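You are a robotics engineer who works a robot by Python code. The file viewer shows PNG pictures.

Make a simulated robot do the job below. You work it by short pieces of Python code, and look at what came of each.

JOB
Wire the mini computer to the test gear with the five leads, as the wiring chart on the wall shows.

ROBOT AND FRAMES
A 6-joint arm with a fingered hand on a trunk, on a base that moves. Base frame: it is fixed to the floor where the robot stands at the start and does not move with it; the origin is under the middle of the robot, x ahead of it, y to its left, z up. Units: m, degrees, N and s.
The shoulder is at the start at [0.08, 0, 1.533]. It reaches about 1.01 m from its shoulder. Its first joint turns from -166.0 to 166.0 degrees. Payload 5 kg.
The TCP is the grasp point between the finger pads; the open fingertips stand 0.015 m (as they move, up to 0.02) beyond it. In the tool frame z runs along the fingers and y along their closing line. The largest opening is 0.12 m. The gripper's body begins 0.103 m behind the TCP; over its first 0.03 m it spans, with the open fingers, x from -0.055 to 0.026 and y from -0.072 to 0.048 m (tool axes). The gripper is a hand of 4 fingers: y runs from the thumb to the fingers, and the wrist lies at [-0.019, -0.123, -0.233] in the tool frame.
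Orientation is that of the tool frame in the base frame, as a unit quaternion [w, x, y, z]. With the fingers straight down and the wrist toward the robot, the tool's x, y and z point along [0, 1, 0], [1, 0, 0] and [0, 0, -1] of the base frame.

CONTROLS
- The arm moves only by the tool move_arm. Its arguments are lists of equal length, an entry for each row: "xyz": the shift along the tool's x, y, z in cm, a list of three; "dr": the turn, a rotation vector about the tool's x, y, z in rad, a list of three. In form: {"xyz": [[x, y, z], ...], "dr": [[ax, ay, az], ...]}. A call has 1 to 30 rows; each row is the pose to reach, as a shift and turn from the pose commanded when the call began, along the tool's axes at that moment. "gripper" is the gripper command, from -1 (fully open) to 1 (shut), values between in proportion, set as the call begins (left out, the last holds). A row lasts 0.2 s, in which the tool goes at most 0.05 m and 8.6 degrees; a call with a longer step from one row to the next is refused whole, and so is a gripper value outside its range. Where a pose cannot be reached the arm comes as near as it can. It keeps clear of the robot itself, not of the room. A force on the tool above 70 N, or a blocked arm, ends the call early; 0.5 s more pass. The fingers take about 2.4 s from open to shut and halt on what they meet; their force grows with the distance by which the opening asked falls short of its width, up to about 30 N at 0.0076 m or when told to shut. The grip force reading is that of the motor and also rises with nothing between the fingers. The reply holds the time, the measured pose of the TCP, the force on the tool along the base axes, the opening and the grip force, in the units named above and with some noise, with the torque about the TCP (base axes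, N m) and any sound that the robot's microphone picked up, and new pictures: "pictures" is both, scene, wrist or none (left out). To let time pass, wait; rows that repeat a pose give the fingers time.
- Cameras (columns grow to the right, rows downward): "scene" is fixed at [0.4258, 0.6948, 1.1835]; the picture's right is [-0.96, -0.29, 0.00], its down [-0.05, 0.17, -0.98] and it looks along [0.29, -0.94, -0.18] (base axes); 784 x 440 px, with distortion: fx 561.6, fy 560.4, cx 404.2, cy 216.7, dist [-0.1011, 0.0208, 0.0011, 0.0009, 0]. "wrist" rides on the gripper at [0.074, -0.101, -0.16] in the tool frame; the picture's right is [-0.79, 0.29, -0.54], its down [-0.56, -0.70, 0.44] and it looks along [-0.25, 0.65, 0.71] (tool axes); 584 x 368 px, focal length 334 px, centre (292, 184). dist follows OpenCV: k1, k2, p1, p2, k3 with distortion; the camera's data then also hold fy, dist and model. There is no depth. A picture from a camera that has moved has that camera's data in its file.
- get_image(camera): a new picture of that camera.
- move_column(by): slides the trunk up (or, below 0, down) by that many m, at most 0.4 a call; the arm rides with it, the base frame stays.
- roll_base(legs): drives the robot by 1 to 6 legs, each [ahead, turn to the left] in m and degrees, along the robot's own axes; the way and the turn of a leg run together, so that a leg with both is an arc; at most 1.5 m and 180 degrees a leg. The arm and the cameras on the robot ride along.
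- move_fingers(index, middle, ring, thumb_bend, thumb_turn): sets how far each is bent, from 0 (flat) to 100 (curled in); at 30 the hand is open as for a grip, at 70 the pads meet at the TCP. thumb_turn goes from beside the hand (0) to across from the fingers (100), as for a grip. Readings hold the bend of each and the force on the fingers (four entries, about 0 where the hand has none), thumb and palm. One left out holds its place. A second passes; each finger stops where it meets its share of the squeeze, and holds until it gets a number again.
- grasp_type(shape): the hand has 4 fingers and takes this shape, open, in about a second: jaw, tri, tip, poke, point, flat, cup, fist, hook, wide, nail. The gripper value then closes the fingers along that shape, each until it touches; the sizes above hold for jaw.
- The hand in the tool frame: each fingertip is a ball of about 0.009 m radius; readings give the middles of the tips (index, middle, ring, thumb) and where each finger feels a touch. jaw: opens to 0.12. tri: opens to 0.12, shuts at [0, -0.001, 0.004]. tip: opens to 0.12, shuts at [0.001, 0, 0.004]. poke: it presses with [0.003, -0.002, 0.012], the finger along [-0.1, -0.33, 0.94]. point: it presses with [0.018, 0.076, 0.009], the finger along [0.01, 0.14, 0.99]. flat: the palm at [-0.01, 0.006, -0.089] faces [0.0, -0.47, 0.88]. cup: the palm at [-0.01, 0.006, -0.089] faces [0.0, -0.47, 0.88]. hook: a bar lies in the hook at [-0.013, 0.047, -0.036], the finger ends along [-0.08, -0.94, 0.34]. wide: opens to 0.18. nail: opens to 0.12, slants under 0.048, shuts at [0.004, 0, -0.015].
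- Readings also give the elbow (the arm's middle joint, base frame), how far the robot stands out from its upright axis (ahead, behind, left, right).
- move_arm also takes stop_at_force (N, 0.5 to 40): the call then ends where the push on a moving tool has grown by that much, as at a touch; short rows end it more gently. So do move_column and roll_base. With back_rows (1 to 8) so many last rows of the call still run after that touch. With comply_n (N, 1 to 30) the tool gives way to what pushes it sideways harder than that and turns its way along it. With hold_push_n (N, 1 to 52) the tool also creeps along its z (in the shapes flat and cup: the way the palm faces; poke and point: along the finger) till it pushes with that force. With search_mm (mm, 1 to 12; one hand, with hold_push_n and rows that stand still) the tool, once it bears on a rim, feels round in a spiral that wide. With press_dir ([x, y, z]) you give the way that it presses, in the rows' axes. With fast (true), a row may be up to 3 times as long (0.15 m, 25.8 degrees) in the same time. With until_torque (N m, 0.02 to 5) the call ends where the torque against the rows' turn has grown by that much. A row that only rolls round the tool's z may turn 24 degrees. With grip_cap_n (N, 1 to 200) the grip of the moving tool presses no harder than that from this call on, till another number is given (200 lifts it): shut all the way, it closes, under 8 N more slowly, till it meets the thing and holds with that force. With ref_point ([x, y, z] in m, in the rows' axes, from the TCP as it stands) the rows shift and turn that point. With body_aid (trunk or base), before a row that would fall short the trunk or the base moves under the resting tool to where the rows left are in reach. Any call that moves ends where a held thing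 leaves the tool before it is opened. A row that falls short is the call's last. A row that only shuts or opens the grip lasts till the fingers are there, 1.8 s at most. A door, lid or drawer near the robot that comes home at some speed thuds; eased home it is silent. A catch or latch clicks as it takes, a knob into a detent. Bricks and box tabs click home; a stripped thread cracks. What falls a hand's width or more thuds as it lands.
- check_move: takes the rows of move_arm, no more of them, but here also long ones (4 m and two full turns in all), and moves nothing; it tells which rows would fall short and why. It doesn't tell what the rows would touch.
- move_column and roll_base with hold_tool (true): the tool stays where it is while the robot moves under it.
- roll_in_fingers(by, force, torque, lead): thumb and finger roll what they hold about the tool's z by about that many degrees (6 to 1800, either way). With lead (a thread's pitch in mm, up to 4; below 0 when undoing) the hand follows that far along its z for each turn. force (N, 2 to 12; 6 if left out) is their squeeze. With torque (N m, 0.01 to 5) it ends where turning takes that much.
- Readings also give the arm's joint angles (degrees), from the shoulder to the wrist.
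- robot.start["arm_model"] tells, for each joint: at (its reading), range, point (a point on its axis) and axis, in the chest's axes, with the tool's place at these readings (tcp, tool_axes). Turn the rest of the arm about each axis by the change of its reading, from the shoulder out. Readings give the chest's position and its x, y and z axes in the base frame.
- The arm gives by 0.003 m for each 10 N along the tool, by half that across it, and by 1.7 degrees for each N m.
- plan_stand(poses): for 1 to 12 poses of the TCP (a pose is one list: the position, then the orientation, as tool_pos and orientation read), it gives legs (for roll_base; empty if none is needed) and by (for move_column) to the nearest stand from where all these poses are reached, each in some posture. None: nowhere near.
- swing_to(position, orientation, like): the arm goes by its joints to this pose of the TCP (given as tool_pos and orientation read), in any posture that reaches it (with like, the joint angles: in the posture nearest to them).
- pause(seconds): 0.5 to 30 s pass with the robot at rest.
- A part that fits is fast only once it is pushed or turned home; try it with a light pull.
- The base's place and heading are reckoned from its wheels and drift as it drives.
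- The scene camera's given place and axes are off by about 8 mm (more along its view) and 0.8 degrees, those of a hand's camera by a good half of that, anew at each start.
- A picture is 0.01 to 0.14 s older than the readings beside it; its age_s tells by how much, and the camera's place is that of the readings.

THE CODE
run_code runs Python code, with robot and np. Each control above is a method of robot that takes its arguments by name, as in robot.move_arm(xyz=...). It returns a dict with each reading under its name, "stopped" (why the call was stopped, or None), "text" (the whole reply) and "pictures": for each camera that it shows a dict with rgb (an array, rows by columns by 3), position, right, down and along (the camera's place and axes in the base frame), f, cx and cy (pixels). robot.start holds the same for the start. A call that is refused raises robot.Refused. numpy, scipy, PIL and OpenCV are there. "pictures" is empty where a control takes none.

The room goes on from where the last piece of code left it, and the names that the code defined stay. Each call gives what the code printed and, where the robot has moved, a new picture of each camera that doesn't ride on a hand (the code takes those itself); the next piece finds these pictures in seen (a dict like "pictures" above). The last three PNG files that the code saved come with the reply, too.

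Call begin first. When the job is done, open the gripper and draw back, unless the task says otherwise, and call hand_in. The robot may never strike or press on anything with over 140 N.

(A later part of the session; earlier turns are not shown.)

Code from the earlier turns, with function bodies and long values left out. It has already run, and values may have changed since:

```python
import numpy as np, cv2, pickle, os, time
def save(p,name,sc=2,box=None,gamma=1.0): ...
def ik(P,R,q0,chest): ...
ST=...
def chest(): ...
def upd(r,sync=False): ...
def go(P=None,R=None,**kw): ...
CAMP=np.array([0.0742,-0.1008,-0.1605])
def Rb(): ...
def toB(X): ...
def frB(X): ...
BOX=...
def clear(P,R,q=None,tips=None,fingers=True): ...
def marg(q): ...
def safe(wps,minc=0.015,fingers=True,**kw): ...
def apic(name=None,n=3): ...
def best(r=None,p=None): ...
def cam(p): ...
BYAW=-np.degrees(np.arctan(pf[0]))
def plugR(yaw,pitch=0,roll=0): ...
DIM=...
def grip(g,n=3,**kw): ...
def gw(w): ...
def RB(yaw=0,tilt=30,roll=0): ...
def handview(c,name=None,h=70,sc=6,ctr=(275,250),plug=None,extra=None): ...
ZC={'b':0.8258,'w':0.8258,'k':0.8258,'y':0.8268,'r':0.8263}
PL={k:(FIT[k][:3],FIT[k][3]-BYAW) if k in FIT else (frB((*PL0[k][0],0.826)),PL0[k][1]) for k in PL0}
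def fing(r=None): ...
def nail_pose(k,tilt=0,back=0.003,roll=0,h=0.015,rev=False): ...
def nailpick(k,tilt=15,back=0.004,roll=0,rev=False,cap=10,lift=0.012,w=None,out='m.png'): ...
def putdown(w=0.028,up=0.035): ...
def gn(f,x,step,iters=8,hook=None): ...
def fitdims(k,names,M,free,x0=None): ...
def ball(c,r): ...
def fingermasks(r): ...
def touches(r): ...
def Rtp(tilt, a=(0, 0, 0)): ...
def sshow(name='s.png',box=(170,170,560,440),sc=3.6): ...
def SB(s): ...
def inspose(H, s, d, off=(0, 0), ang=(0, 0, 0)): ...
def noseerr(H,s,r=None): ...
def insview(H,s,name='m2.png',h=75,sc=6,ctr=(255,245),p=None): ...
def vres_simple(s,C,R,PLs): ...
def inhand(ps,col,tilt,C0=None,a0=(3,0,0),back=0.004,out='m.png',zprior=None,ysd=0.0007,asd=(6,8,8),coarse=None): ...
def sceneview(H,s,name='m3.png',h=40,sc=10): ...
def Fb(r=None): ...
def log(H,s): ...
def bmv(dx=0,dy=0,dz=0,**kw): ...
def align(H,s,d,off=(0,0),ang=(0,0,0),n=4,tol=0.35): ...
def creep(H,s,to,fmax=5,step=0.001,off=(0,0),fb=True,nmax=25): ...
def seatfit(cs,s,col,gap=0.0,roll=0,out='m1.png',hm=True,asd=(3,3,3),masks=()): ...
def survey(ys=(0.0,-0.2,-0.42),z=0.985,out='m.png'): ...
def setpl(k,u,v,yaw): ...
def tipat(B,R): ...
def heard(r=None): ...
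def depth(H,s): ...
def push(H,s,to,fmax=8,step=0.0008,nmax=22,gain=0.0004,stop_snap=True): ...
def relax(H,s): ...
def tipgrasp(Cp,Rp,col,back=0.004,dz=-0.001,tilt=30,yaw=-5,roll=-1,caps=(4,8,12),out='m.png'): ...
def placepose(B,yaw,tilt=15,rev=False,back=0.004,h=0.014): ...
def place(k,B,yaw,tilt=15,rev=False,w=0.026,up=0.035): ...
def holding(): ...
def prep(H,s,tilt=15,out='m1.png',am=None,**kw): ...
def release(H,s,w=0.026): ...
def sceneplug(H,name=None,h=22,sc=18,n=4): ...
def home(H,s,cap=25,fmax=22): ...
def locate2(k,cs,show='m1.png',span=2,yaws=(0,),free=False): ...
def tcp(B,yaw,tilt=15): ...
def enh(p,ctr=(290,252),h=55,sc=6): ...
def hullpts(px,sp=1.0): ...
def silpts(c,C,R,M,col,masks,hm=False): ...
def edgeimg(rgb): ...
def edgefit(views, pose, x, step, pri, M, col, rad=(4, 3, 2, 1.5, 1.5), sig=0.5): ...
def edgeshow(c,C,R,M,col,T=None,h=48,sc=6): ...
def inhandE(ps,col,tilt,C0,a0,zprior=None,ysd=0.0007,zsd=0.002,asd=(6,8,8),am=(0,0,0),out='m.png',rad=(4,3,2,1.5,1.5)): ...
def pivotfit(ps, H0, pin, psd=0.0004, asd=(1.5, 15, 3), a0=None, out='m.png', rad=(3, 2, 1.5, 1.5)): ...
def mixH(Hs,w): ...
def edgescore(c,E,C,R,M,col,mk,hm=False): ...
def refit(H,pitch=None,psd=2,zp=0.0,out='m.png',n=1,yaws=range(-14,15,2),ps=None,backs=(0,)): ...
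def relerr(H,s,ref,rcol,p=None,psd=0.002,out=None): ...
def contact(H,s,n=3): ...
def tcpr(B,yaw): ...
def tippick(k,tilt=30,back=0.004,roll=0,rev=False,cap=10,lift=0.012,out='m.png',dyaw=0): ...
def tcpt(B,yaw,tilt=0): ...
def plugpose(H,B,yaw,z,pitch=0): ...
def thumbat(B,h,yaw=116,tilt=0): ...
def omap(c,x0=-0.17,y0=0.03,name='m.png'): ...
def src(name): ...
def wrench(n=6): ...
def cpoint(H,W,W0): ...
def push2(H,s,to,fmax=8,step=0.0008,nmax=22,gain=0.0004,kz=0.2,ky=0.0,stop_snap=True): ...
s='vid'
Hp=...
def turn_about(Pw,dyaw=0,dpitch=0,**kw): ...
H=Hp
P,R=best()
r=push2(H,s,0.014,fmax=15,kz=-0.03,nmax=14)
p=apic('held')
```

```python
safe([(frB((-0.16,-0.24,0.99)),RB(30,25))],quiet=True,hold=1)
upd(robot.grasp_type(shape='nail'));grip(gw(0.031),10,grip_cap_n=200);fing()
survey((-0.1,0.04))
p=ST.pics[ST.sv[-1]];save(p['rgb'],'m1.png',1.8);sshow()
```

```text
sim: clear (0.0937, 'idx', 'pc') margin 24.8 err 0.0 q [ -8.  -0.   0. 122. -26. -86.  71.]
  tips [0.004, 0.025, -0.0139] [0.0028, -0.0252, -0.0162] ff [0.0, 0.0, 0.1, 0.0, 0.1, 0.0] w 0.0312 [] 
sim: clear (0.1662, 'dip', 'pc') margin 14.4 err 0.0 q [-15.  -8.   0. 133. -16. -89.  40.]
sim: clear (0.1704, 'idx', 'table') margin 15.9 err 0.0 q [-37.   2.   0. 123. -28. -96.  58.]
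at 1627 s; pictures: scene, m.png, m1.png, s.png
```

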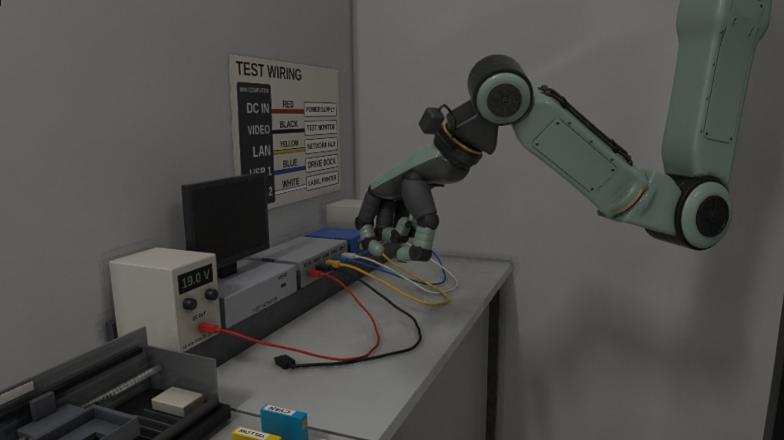

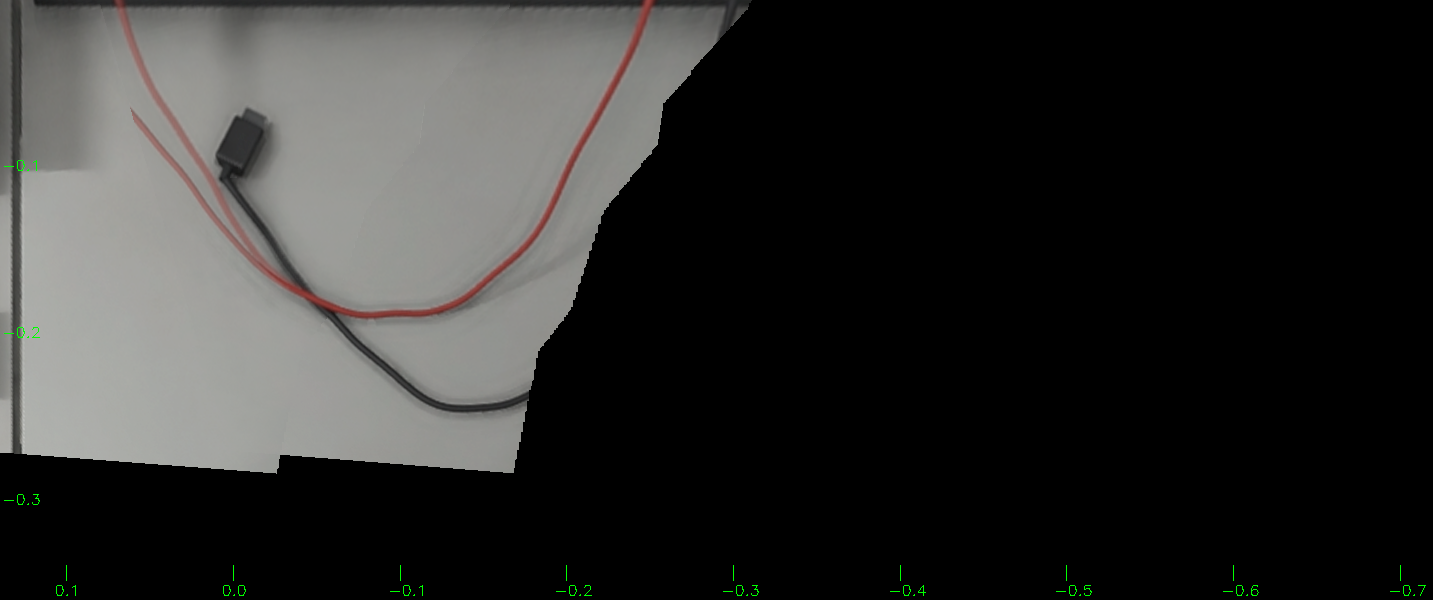

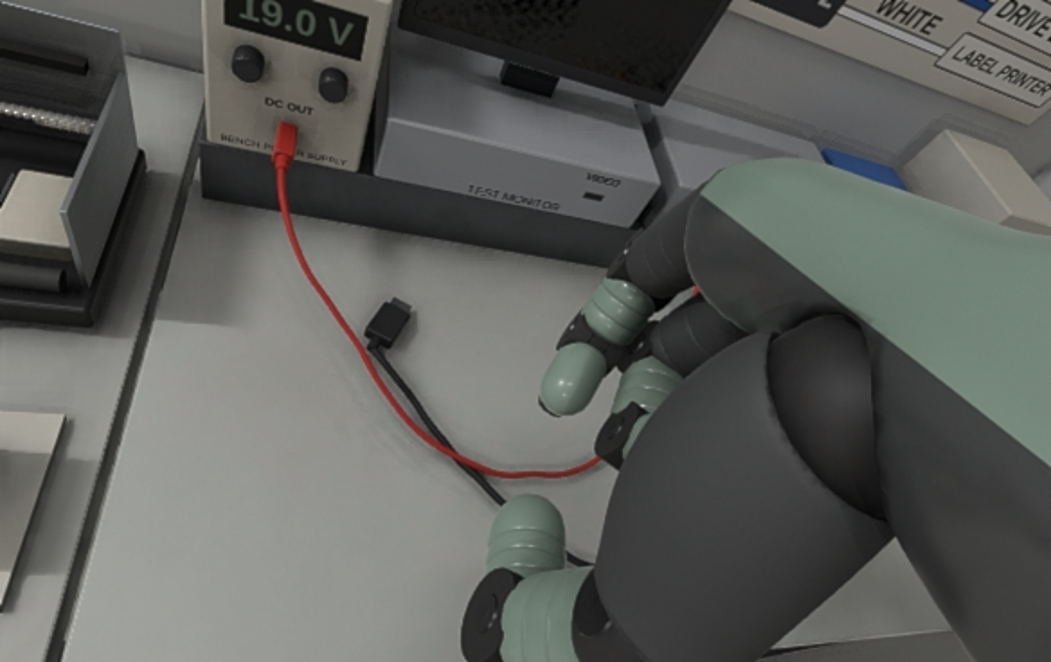

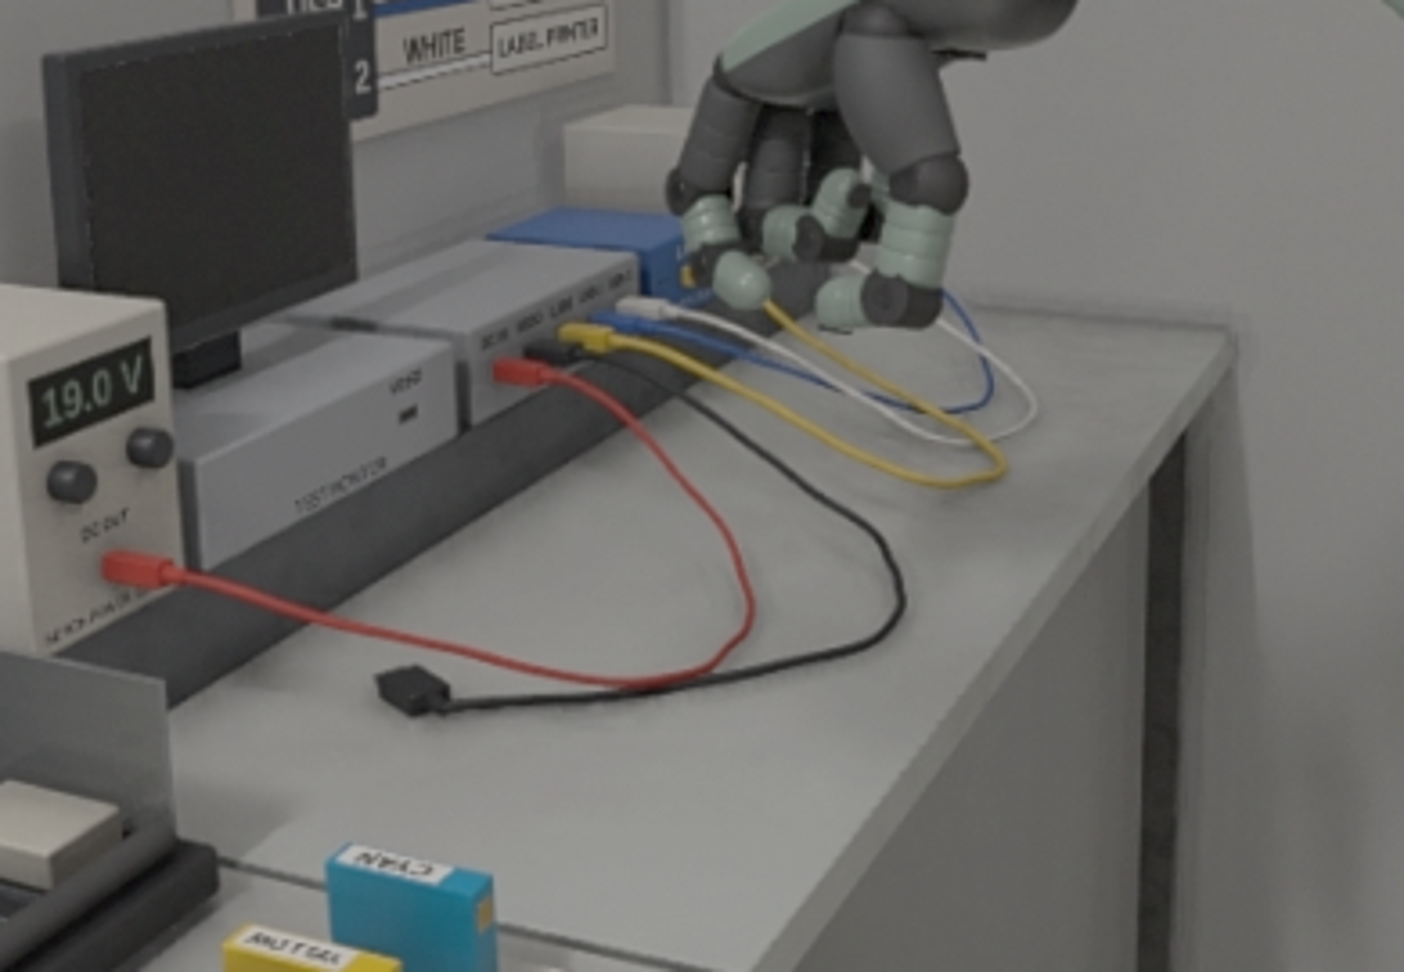

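```python
setpl('k1',241,144,-24)
locate2('k1',[cam(ST.pics[n]) for n in ST.sv],yaws=(-6,0,6),span=2)
print(BOX);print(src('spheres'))
q0=[-35,30,0,60,-45,-95,130]
for dy in (0,6):
  for tilt in (18,24,30):
    C,yw=PL['k1'];PL['t']=(C,yw+dy)
    P,R=nail_pose('t',tilt,0.004,0,0.010)
    q,e=ik(P,R,q0,chest());print(dy,tilt,q.round(0),round(e,4),round(marg(q),1),clear(P,R,q,fingers=False),toB(P+R@CAMP))
```

```text
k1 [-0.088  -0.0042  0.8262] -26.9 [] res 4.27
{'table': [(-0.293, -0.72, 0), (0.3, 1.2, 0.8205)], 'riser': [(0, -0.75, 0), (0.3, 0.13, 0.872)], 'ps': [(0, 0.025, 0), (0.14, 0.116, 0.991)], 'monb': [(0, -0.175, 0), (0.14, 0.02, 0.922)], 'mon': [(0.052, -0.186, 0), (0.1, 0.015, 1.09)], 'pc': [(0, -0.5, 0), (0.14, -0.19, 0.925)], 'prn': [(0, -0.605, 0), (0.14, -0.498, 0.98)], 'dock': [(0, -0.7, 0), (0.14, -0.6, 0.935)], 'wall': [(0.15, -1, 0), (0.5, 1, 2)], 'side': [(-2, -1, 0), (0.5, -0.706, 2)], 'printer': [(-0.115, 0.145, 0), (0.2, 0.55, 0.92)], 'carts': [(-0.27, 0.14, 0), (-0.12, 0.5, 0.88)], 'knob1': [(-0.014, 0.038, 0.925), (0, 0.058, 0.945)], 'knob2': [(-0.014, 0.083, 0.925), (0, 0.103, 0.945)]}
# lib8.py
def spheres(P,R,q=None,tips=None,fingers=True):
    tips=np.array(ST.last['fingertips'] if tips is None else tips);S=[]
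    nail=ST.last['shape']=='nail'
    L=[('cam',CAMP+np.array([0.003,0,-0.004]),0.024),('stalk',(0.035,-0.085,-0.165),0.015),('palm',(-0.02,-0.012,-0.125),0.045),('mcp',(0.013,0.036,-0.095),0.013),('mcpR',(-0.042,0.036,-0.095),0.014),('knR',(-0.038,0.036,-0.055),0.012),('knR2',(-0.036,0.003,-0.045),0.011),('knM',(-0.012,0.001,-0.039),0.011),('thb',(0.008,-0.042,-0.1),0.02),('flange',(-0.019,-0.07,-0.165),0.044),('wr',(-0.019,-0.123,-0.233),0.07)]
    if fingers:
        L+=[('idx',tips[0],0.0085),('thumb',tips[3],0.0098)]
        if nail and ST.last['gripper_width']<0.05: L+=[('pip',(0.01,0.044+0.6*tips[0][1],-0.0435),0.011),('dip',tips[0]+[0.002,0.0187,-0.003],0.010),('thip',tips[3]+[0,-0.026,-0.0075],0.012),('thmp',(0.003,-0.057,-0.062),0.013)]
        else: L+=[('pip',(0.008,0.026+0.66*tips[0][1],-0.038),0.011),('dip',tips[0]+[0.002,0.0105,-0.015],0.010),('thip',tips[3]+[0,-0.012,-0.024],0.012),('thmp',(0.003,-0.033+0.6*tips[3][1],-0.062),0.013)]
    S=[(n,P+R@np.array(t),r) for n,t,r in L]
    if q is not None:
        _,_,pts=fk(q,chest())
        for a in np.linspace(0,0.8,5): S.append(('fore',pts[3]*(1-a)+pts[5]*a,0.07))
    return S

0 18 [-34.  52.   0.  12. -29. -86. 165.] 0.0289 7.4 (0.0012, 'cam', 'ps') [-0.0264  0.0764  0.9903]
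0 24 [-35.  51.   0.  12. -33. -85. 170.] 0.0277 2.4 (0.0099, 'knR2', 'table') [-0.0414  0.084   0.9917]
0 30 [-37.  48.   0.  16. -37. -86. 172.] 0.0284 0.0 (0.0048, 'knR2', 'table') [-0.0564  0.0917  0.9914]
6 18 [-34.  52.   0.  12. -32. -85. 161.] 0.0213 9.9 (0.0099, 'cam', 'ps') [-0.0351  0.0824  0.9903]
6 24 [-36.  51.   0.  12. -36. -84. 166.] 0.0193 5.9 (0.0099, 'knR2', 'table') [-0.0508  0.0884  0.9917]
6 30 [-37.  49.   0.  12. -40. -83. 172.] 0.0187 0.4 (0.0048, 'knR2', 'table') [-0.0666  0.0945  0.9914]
at 1627 s; pictures: m1.png
```

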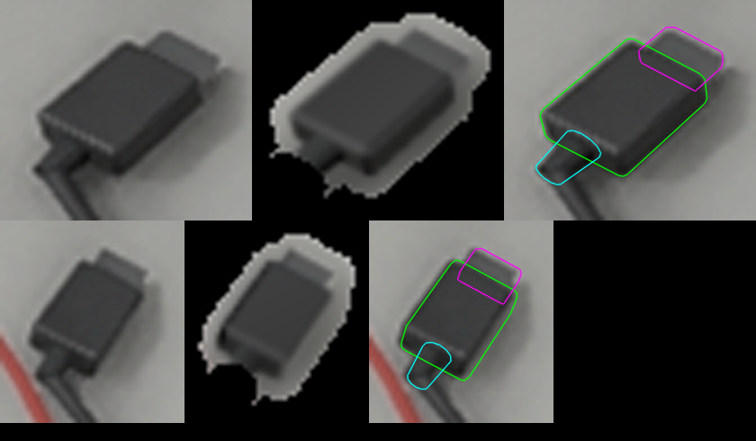

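```python
for dy in (0,-6):
  for tilt in (0,-8):
    C,yw=PL['k1'];PL['t']=(C,yw+dy)
    P,R=nail_pose('t',tilt,0.002,0,0.010,True)
    q,e=ik(P,R,[0,20,0,70,30,-90,-70],chest());print('rev',dy,tilt,q.round(0),round(e,4),round(marg(q),1),clear(P,R,q,fingers=False),toB(P+R@CAMP))
for B,h in [((-0.10,-0.09),0),((-0.10,-0.09),15),((-0.11,-0.08),10),((-0.11,-0.08),-20),((-0.09,-0.10),0)]:
    P,R=placepose(B,h,0,True,0.002);q,e=ik(P,R,[0,20,0,70,30,-90,-70],chest());print('rev place',B,h,q.round(0),round(e,4),round(marg(q),1),clear(P,R,q,fingers=False))
    P,R=placepose(B,h,18,False);q,e=ik(P,R,q0,chest());print('   std',q.round(0),round(e,4),round(marg(q),1),clear(P,R,q,fingers=False))
```

```text
rev 0 0 [-12.  27.   0.  60.  31. -64. -58.] 0.0 50.8 (0.0185, 'mcpR', 'monb') [-0.198  -0.0602  0.9755]
rev 0 -8 [-14.  23.   0.  67.  25. -60. -57.] 0.0 54.9 (0.0244, 'mcpR', 'knob1') [-0.2154 -0.0514  0.9642]
rev -6 0 [-12.  25.   0.  63.  28. -62. -51.] 0.0 53.0 (0.0174, 'mcpR', 'monb') [-0.2033 -0.0484  0.9755]
rev -6 -8 [-15.  21.   0.  69.  21. -58. -49.] 0.0 57.0 (0.0244, 'knM', 'table') [-0.2196 -0.0378  0.9642]
rev place (-0.1, -0.09) 0 [ -2.  33.   0.  50.  37. -82. -91.] 0.0 33.0 (0.0265, 'knM', 'table')
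   std [-29.  26.   0.  59. -40. -91. 128.] 0.0 23.6 (0.0188, 'knR2', 'table')
rev place (-0.1, -0.09) 15 [  -3.   41.    0.   35.   36.  -85. -107.] 0.0 30.1 (0.0265, 'knM', 'table')
   std [-28.  19.   0.  69. -40. -84. 113.] 0.0 31.1 (0.0188, 'knR2', 'table')
rev place (-0.11, -0.08) 10 [  -4.   36.    0.   45.   37.  -85. -100.] 0.0 29.6 (0.0265, 'knM', 'table')
   std [-30.  21.   0.  67. -41. -88. 119.] 0.0 27.2 (0.0188, 'knR2', 'table')
rev place (-0.11, -0.08) -20 [ -4.  23.   0.  66.  34. -75. -70.] 0.0 40.3 (0.0265, 'knM', 'table')
   std [-30.  37.   0.  39. -35. -98. 150.] 0.0 17.4 (0.0188, 'knR2', 'table')
rev place (-0.09, -0.1) 0 [ -1.  35.   0.  46.  37. -81. -93.] 0.0 33.7 (0.0265, 'knM', 'table')
   std [-28.  27.   0.  57. -40. -90. 127.] 0.0 24.9 (0.0188, 'knR2', 'table')
at 1627 s; pictures: none, as the robot has not moved
```

```python
P,R=nail_pose('k1',0,0.002,0,0.024,True)
side=-R[:,1]*0.042
safe([(frB((-0.19,-0.04,0.97)),RB(110,0)),(P+side+[0,0,0.09],R),(P+side,R)],quiet=True,minc=0.008,step=0.02,hold=1)
print(Fb());a=apic()['rgb'];save(a,'m.png',1.6);sshow()
```

```text
sim: clear (0.0139, 'idx', 'table') margin 23.0 err 0.0 q [ -8.  22.   0.  70.  31. -70. -58.]
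[-0.1313  0.3908  0.2   ]
at 1632 s; pictures: scene, m.png, s.png
```

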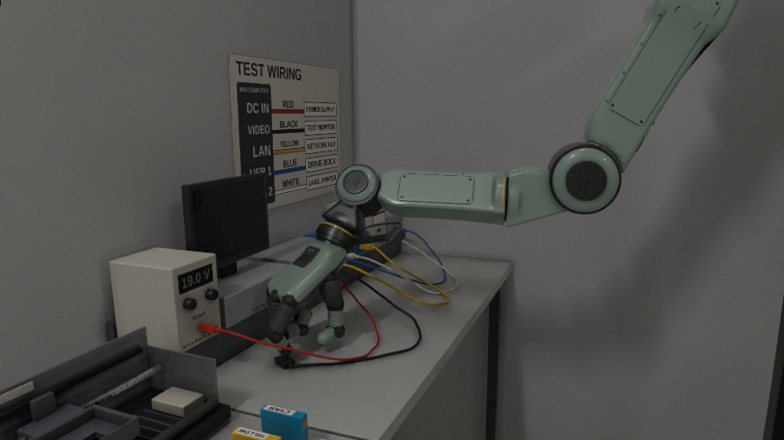

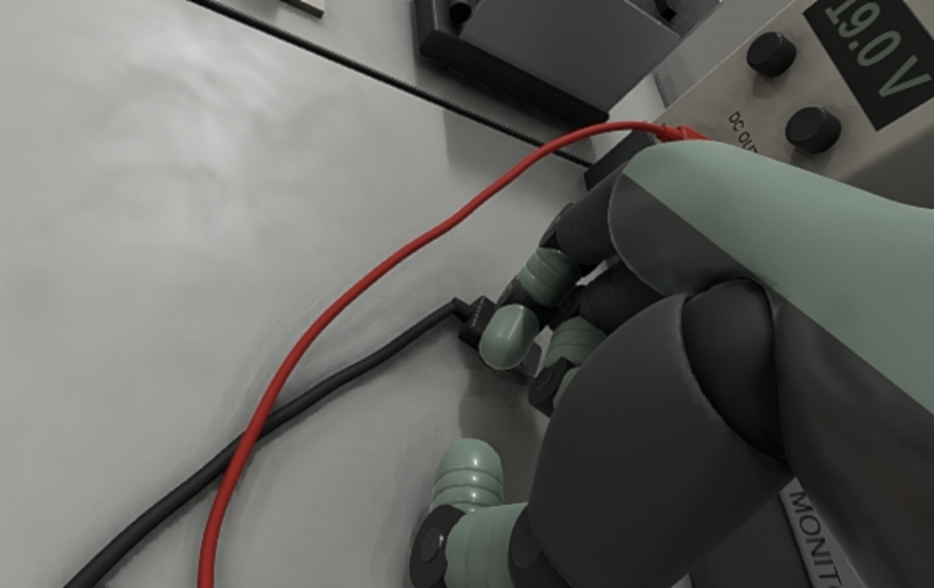

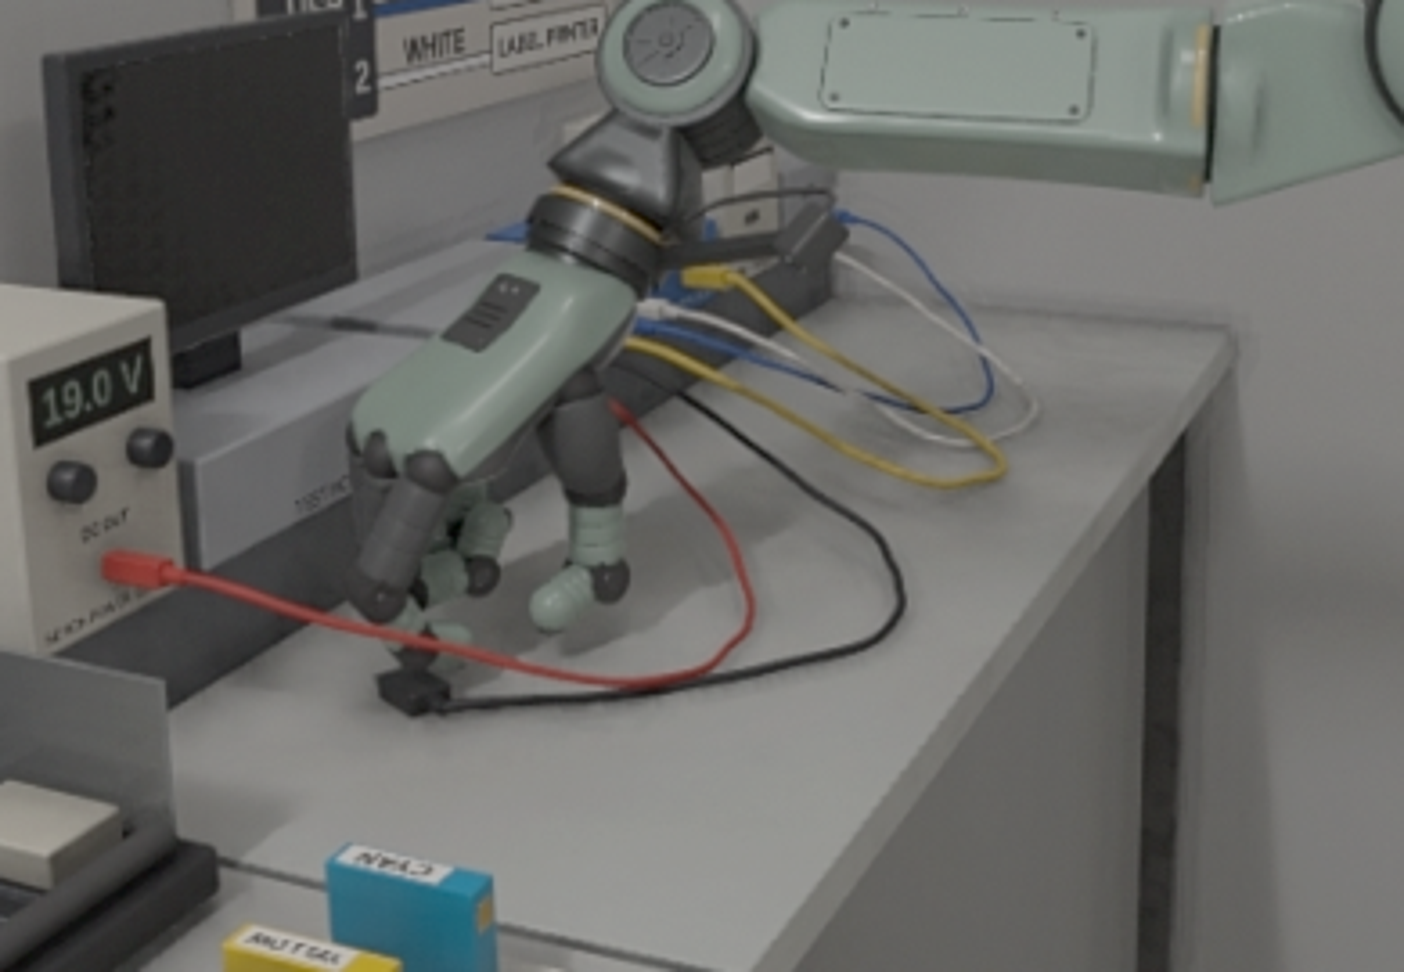

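```python
r=go(P,R,step=0.005,quiet=True,hold=2,stop_at_force=3);print(r['stopped'],Fb());fing()
c=cam(apic());pl=(PL['k1'][0],plugR(PL['k1'][1]+BYAW),DIM['k'])
save(handview(c,sc=5,plug=pl),'m1.png',1);save(c['rgb'],'m.png',1.6);sshow()
```

```text
None [ 0.0584  0.2755 -0.03  ]
  tips [0.004, 0.025, -0.0139] [0.0028, -0.0252, -0.0162] ff [0.0, 0.0, 0.0, 0.0, 0.1, 0.0] w 0.0312 []
at 1635 s; pictures: scene, m1.png, m.png, s.png
```

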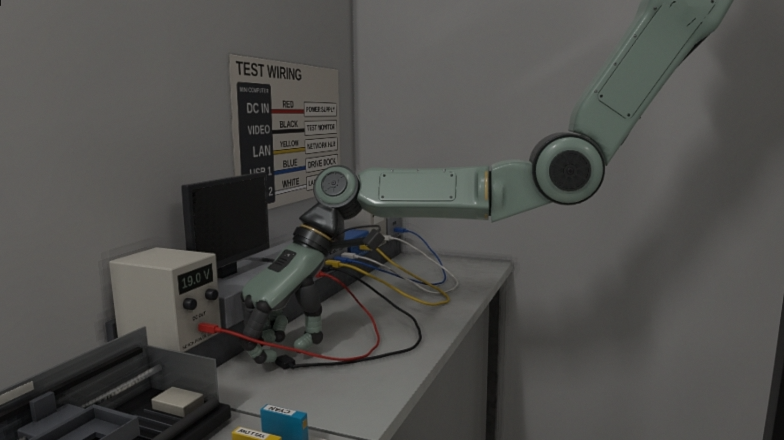

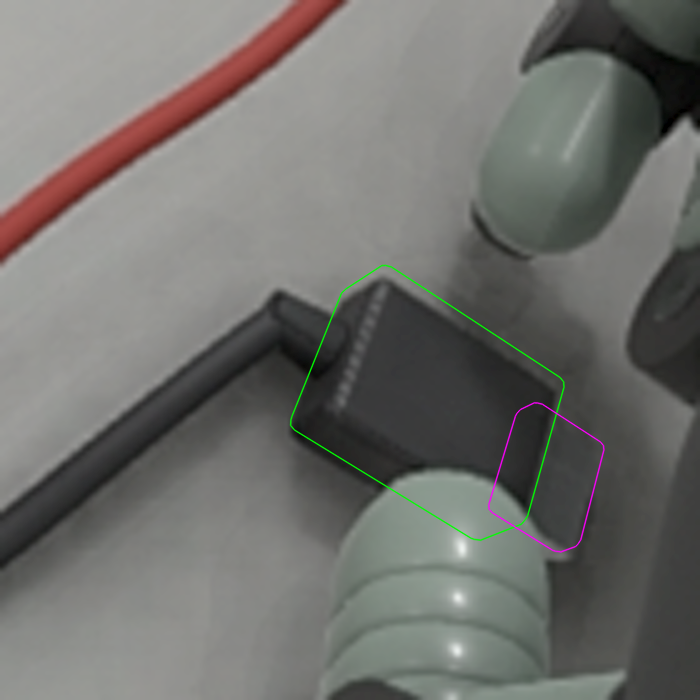

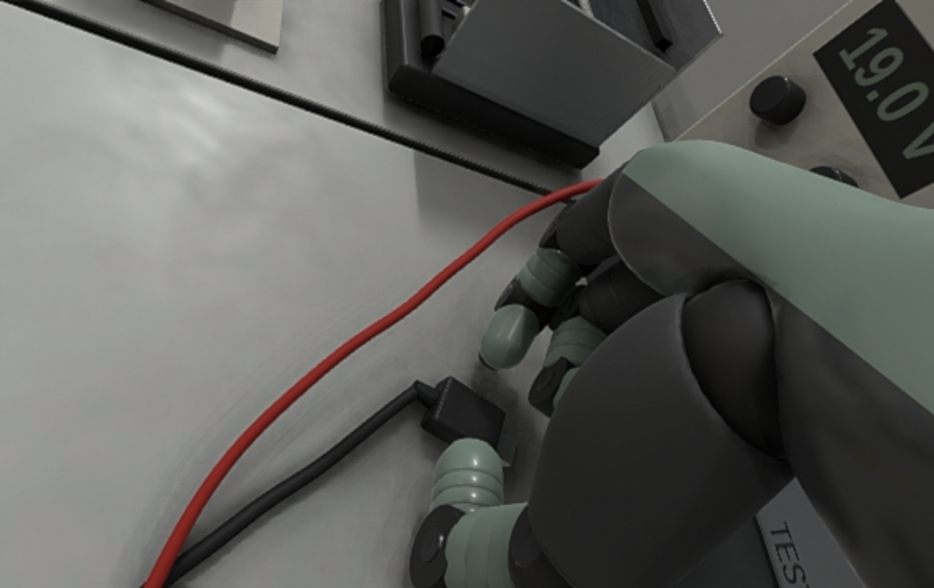

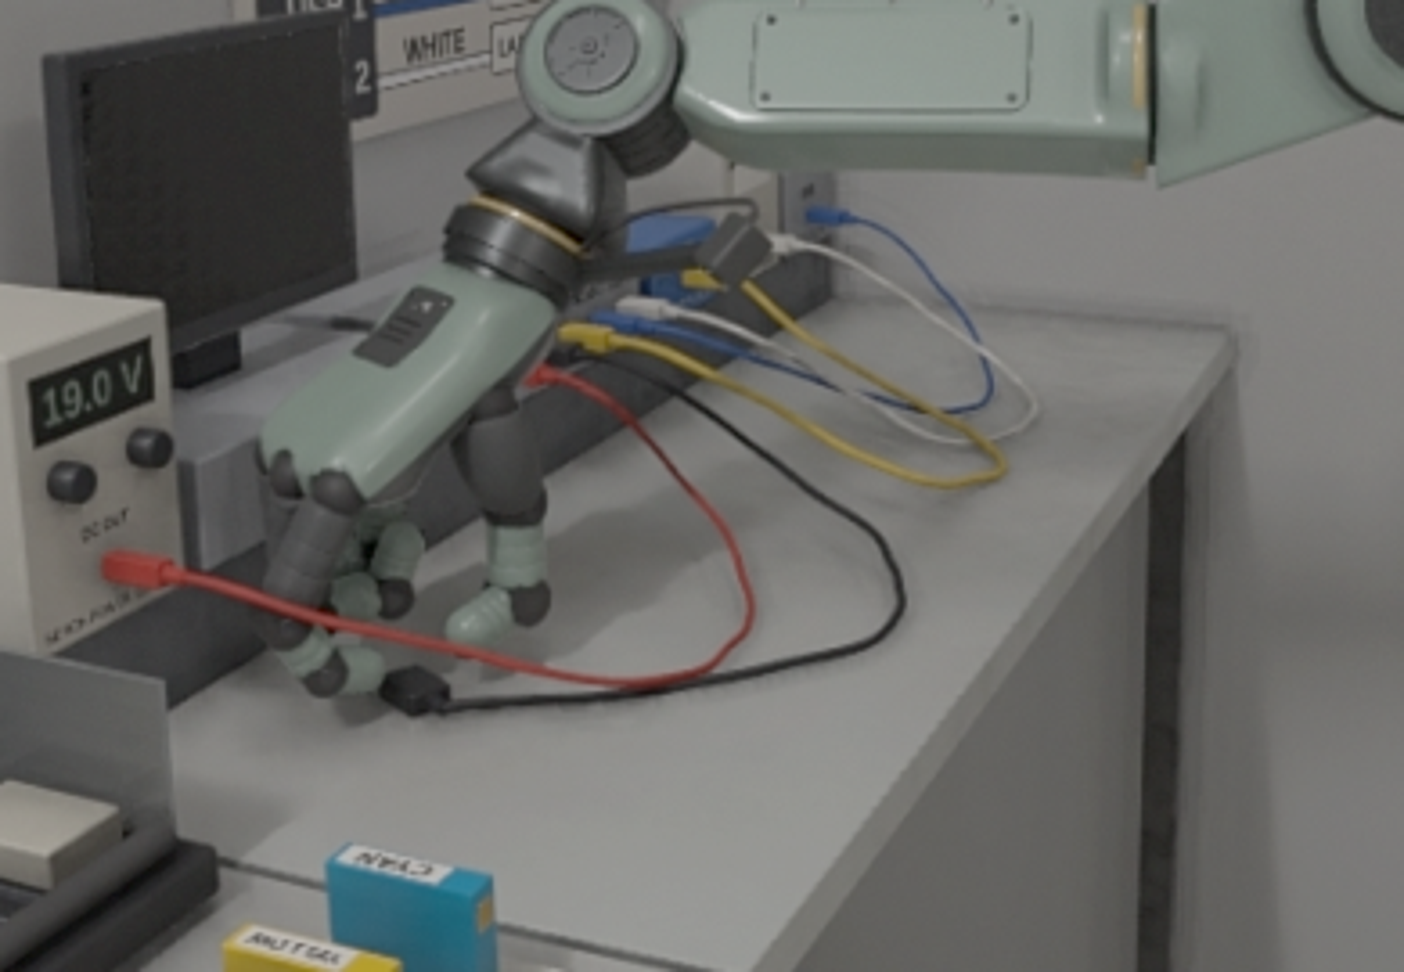

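```python
PL['k1']=(PL['k1'][0]-R[:,1]*0.0006,PL['k1'][1])
nailpick('k1',0,0.002,rev=True,cap=9)
```

```text
sim: clear (0.0209, 'mcpR', 'monb') margin 46.9 err 0.0 q [-12.  26.   0.  65.  30. -68. -56.]
  tips [0.0031, 0.0252, -0.0147] [0.0028, -0.0252, -0.0162] ff [3.0, 0.0, 0.1, 0.1, 0.0, 0.0] w 0.0317 ['touch: [[0.0083, 0.0194, -0.0057], -, -, -]'] 
  z [0.8284 0.8296]
  tips [0.0051, 0.0159, -0.0148] [0.0027, -0.02, -0.017] ff [6.3, 0.0, 0.0, 0.0, 4.1, 0.0] w 0.0168 ['touch: [[0.0062, 0.0093, -0.012], -, -, [0.0033, -0.0117, -0.017]]'] 
  z [0.8276 0.8296]
  tips [0.0051, 0.0159, -0.0148] [0.0027, -0.02, -0.017] ff [4.4, 0.1, 0.0, 0.1, 4.3, 0.0] w 0.0151 ['touch: [[0.0049, 0.0077, -0.0157], -, -, [0.0038, -0.0122, -0.0169]]'] 
  tips [0.0051, 0.0159, -0.0148] [0.0029, -0.0195, -0.0172] ff [8.0, 0.0, 0.0, 0.1, 8.0, 0.0] w 0.0141 ['touch: [[0.0034, 0.0073, -0.0132], -, -, [0.0025, -0.0122, -0.0155]]']
at 1644 s; pictures: scene, m.png
```

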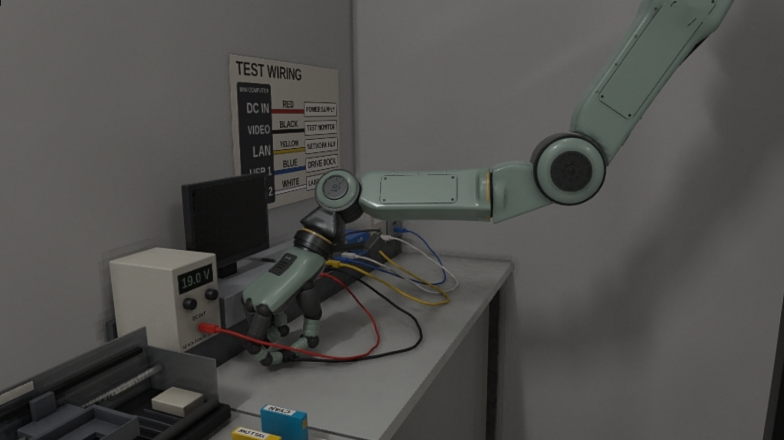

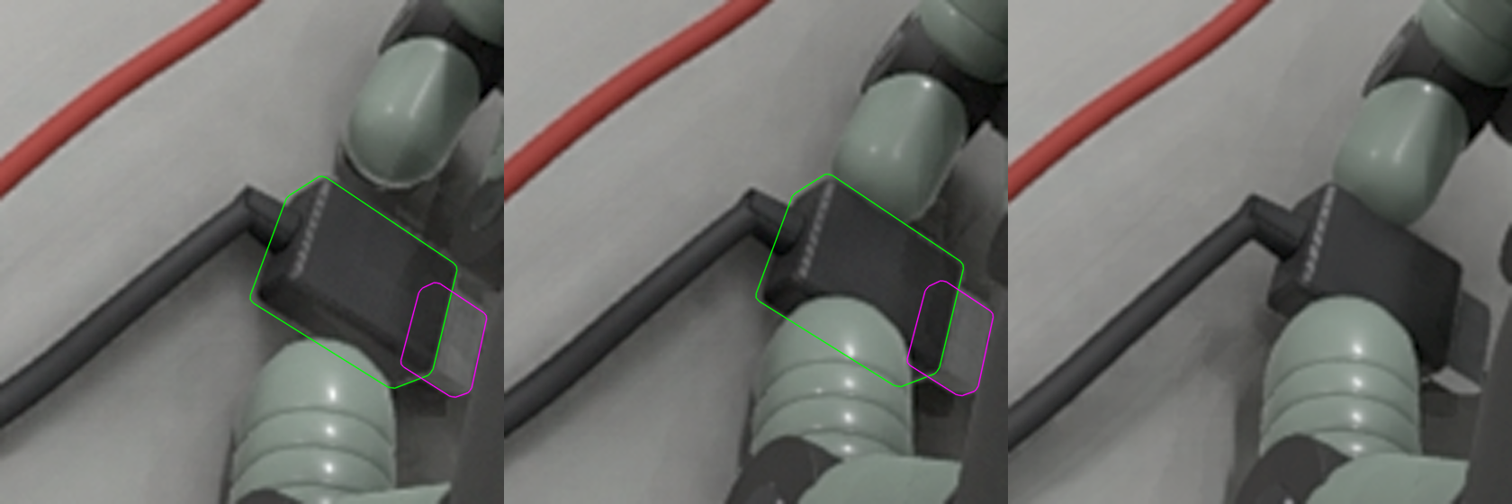

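```python
safe([tcpr((-0.098,-0.04,0.843),-18),tcpr((-0.098,-0.08,0.843),4)],quiet=True,minc=0.004,step=0.010,dstep=4);fing()
P,R=placepose((-0.095,-0.08),5,0,True,0.002)
go(P,R,step=0.004,quiet=True);fing()
putdown(0.031,0.02);fing()
PL['k1']=(frB((-0.095,-0.08,ZC['k'])),5)
a=apic()['rgb'];save(a,'m.png',1.6);sshow()
```

```text
sim: clear (0.0133, 'idx', 'table') margin 31.6 err 0.0 q [ -3.  35.   0.  47.  37. -83. -94.]
  tips [0.0051, 0.0159, -0.0148] [0.0029, -0.0195, -0.0172] ff [8.5, 0.0, 0.0, 0.0, 8.4, 0.0] w 0.0146 ['touch: [[0.0031, 0.0077, -0.0128], -, -, [0.003, -0.0124, -0.0164]]'] 
  tips [0.0051, 0.0159, -0.0148] [0.0029, -0.0195, -0.0172] ff [8.5, 0.1, 0.0, 0.0, 8.5, 0.0] w 0.0146 ['touch: [[0.0026, 0.0083, -0.0131], -, -, [0.0027, -0.0114, -0.0163]]'] 
down at [0.8295 0.8314] [-0.1, 0.1, 0.3]
  tips [0.0039, 0.0256, -0.0152] [0.003, -0.0247, -0.0172] ff [0.0, 0.0, 0.0, 0.0, 0.0, 0.0] w 0.031 []
at 1652 s; pictures: scene, m.png, s.png
```

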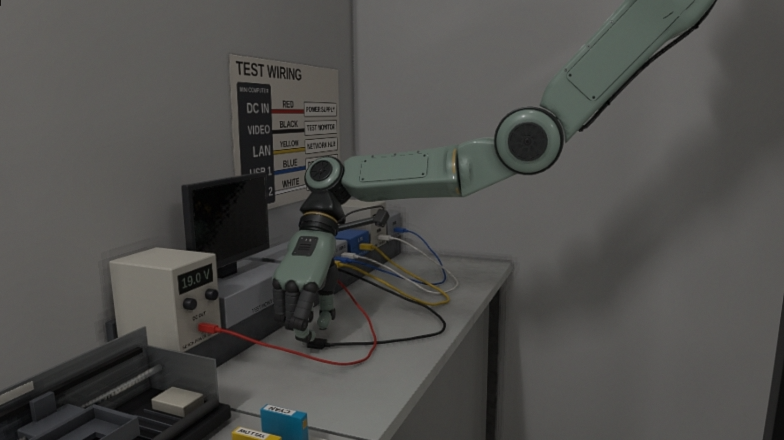

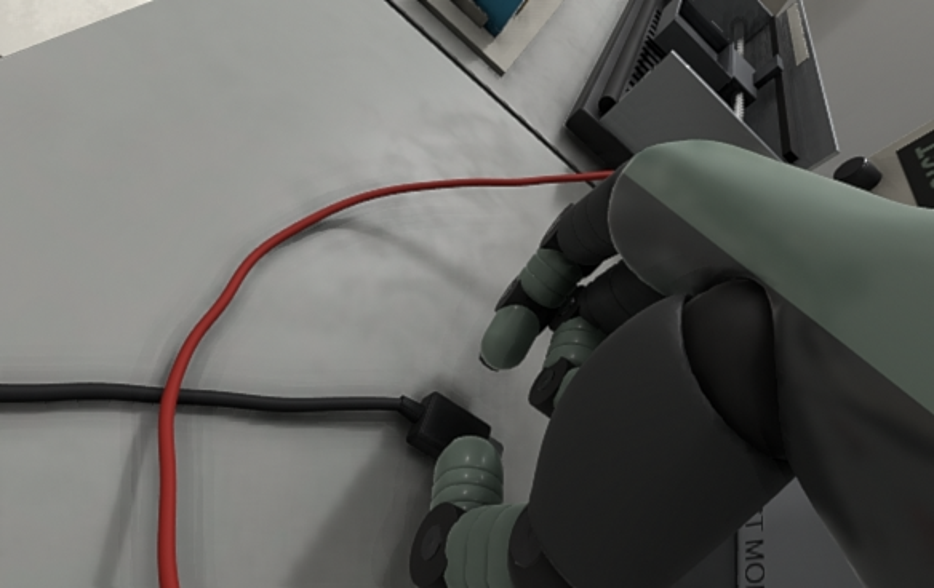

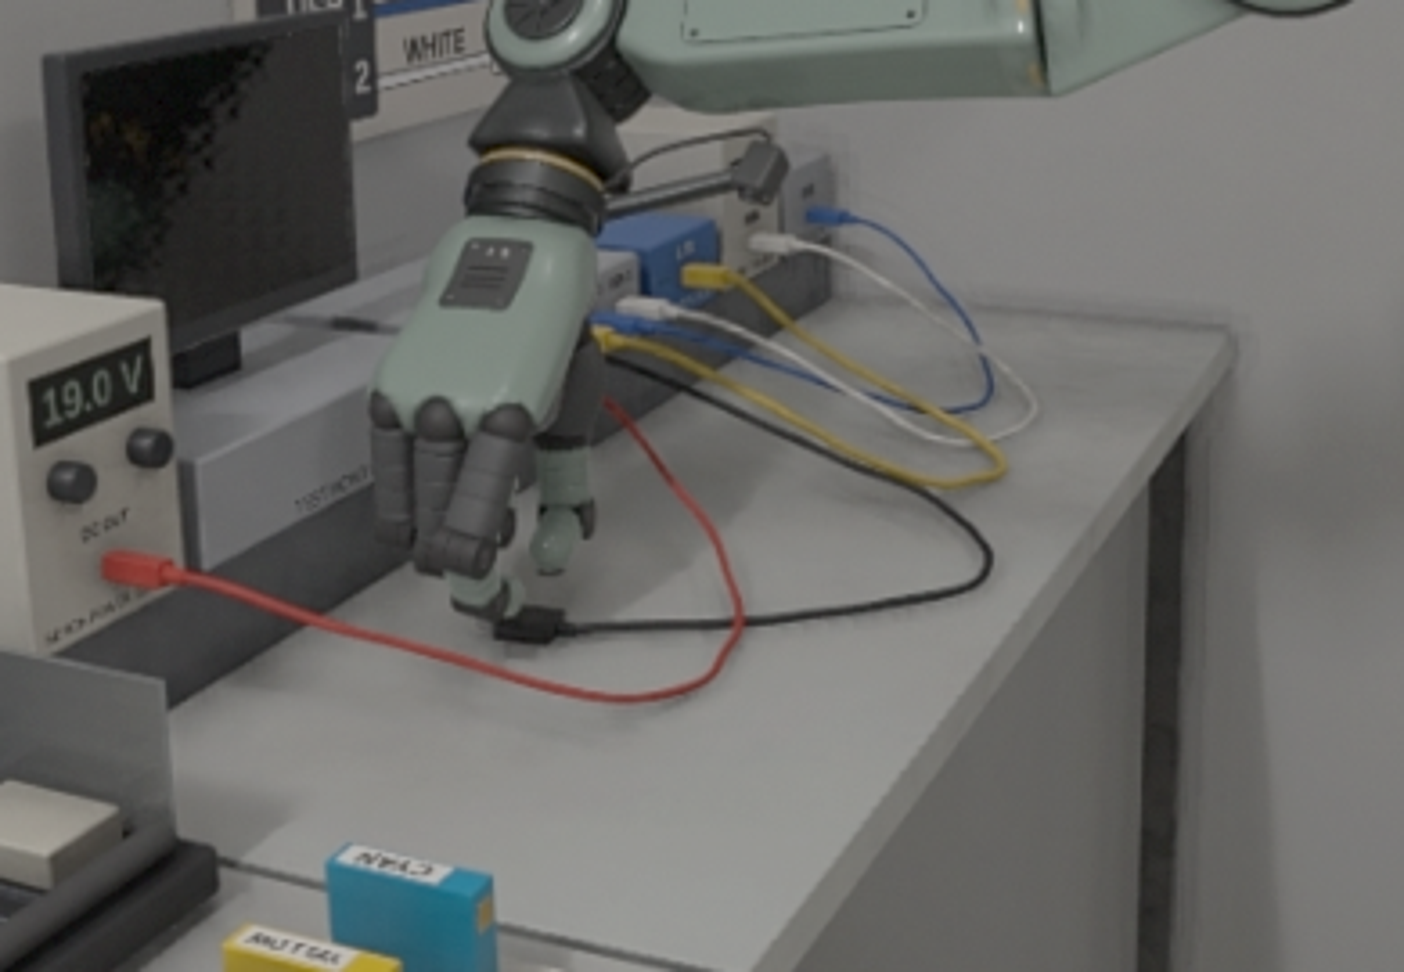

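```python
bmv(-0.015,0,0.08,step=0.015)
P,R=nail_pose('k1',18,0.005,0,0.014)
Ph=P+Rb()@[-0.03,-0.02,0.06]
safe([(frB((-0.17,-0.10,0.96)),RB(130,3)),(frB((-0.19,-0.10,0.96)),RB(70,12)),(frB((-0.15,-0.10,0.94)),RB(15,18)),(Ph,R)],hold=2,quiet=True,minc=0.02)
c=cam(apic());print(toB(ST.P))
locate2('k1',[c],yaws=(-14,-7,0,7),span=3);save(c['rgb'],'m.png',1.6)
```

```text
sim: clear (0.0653, 'idx', 'table') margin 12.3 err 0.0 q [-30.  18.   0.  80. -41. -99. 115.]
[-0.1284 -0.1013  0.8787]
k1 [-0.0974 -0.0812  0.8262] 4.6 [] res 3.58
at 1662 s; pictures: scene, m1.png, m.png
```

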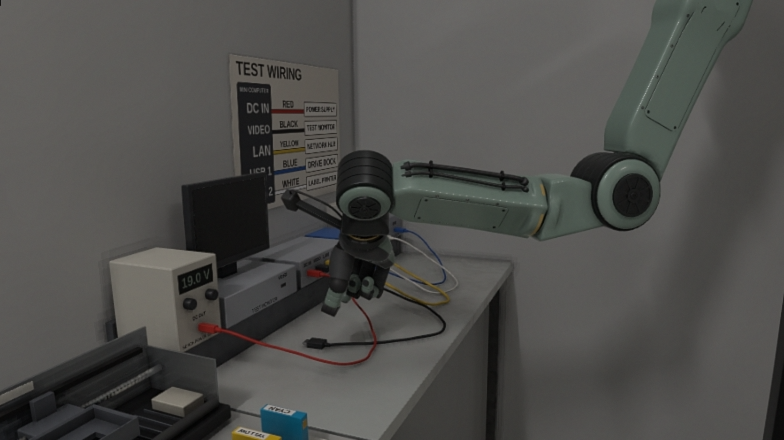

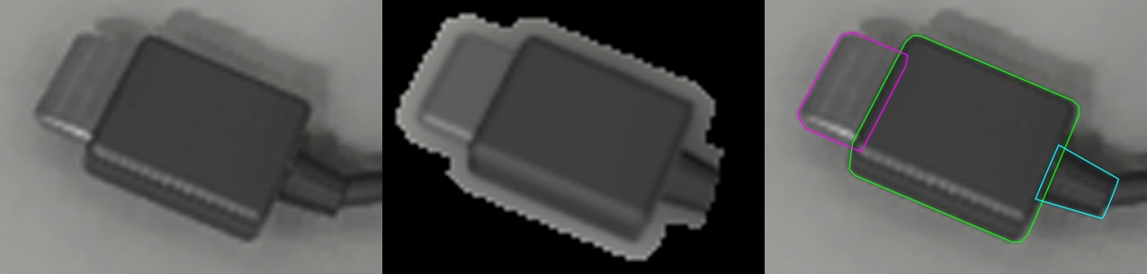

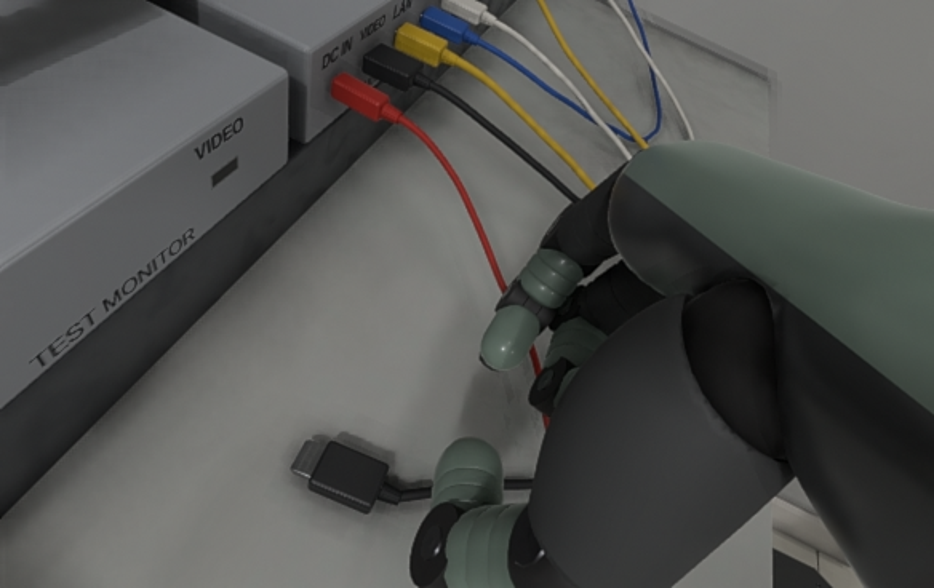

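```python
nailpick('k1',18,0.006,cap=10)
t=np.array(ST.last['fingertips']);mid=(t[0]+t[3])/2
H0=inhand([ST.pics['held']],'k',18,mid+Rtp(18)@[0.005,0.001,-0.004],(3,0,0),asd=(4,3,3),am=(3,0,0),coarse=True,out='m1.png')
H1=inhandE([ST.pics['held']],'k',18,H0['C'],H0['a'],am=(3,0,0),asd=(4,3,3),out='m2.png')
```

```text
sim: clear (0.0253, 'idx', 'table') margin 19.0 err 0.0 q [-30.  24.   0.  66. -40. -92. 122.]
  tips [0.0039, 0.0256, -0.0152] [0.003, -0.0247, -0.0172] ff [2.0, 0.1, 0.0, 0.0, 1.4, 0.0] w 0.0314 ['touch: [[-0.0024, 0.018, -0.0066], -, -, [-0.0028, -0.0283, -0.0074]]'] 
  z [0.8288 0.8303]
  tips [0.0048, 0.0155, -0.0152] [0.0036, -0.0198, -0.0171] ff [4.7, 0.0, 0.0, 0.1, 7.3, 0.0] w 0.0159 ['touch: [[0.0033, 0.0085, -0.0139], -, -, [0.0014, -0.012, -0.0135]]'] 
  z [0.8284 0.8298]
  tips [0.0057, 0.0159, -0.0136] [0.0036, -0.0198, -0.0171] ff [3.2, 0.0, 0.0, 0.0, 3.1, 0.0] w 0.0154 ['touch: [[0.0035, 0.01, -0.0138], -, -, [0.003, -0.0107, -0.017]]'] 
  tips [0.0053, 0.0149, -0.015] [0.0036, -0.0198, -0.0171] ff [4.1, 0.0, 0.1, 0.1, 4.0, 0.0] w 0.015 ['touch: [[0.0047, 0.0079, -0.0129], -, -, [0.0034, -0.0123, -0.0169]]'] 
inhand C [ 9.3 -2.1 -9.4] ypr [ 2.  0. -0.] sd [0.1 0.2 0.2 0.3 0.6 0.6] nose [31.1 -2.9 -2.4] pinch in plug [-6.6  0.4  4.8] res 3.48
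edge C [ 9.4 -2.1 -9.6] ypr [ 2.7  0.6 -0. ] sd [0.3 0.4 0.7 1.1 1.8 2.4] nose [31.3 -3.2 -2.8] pinch in plug [-6.6  0.4  4.7] res 0.218
at 1670 s; pictures: scene, m.png, m1.png, m2.png
```

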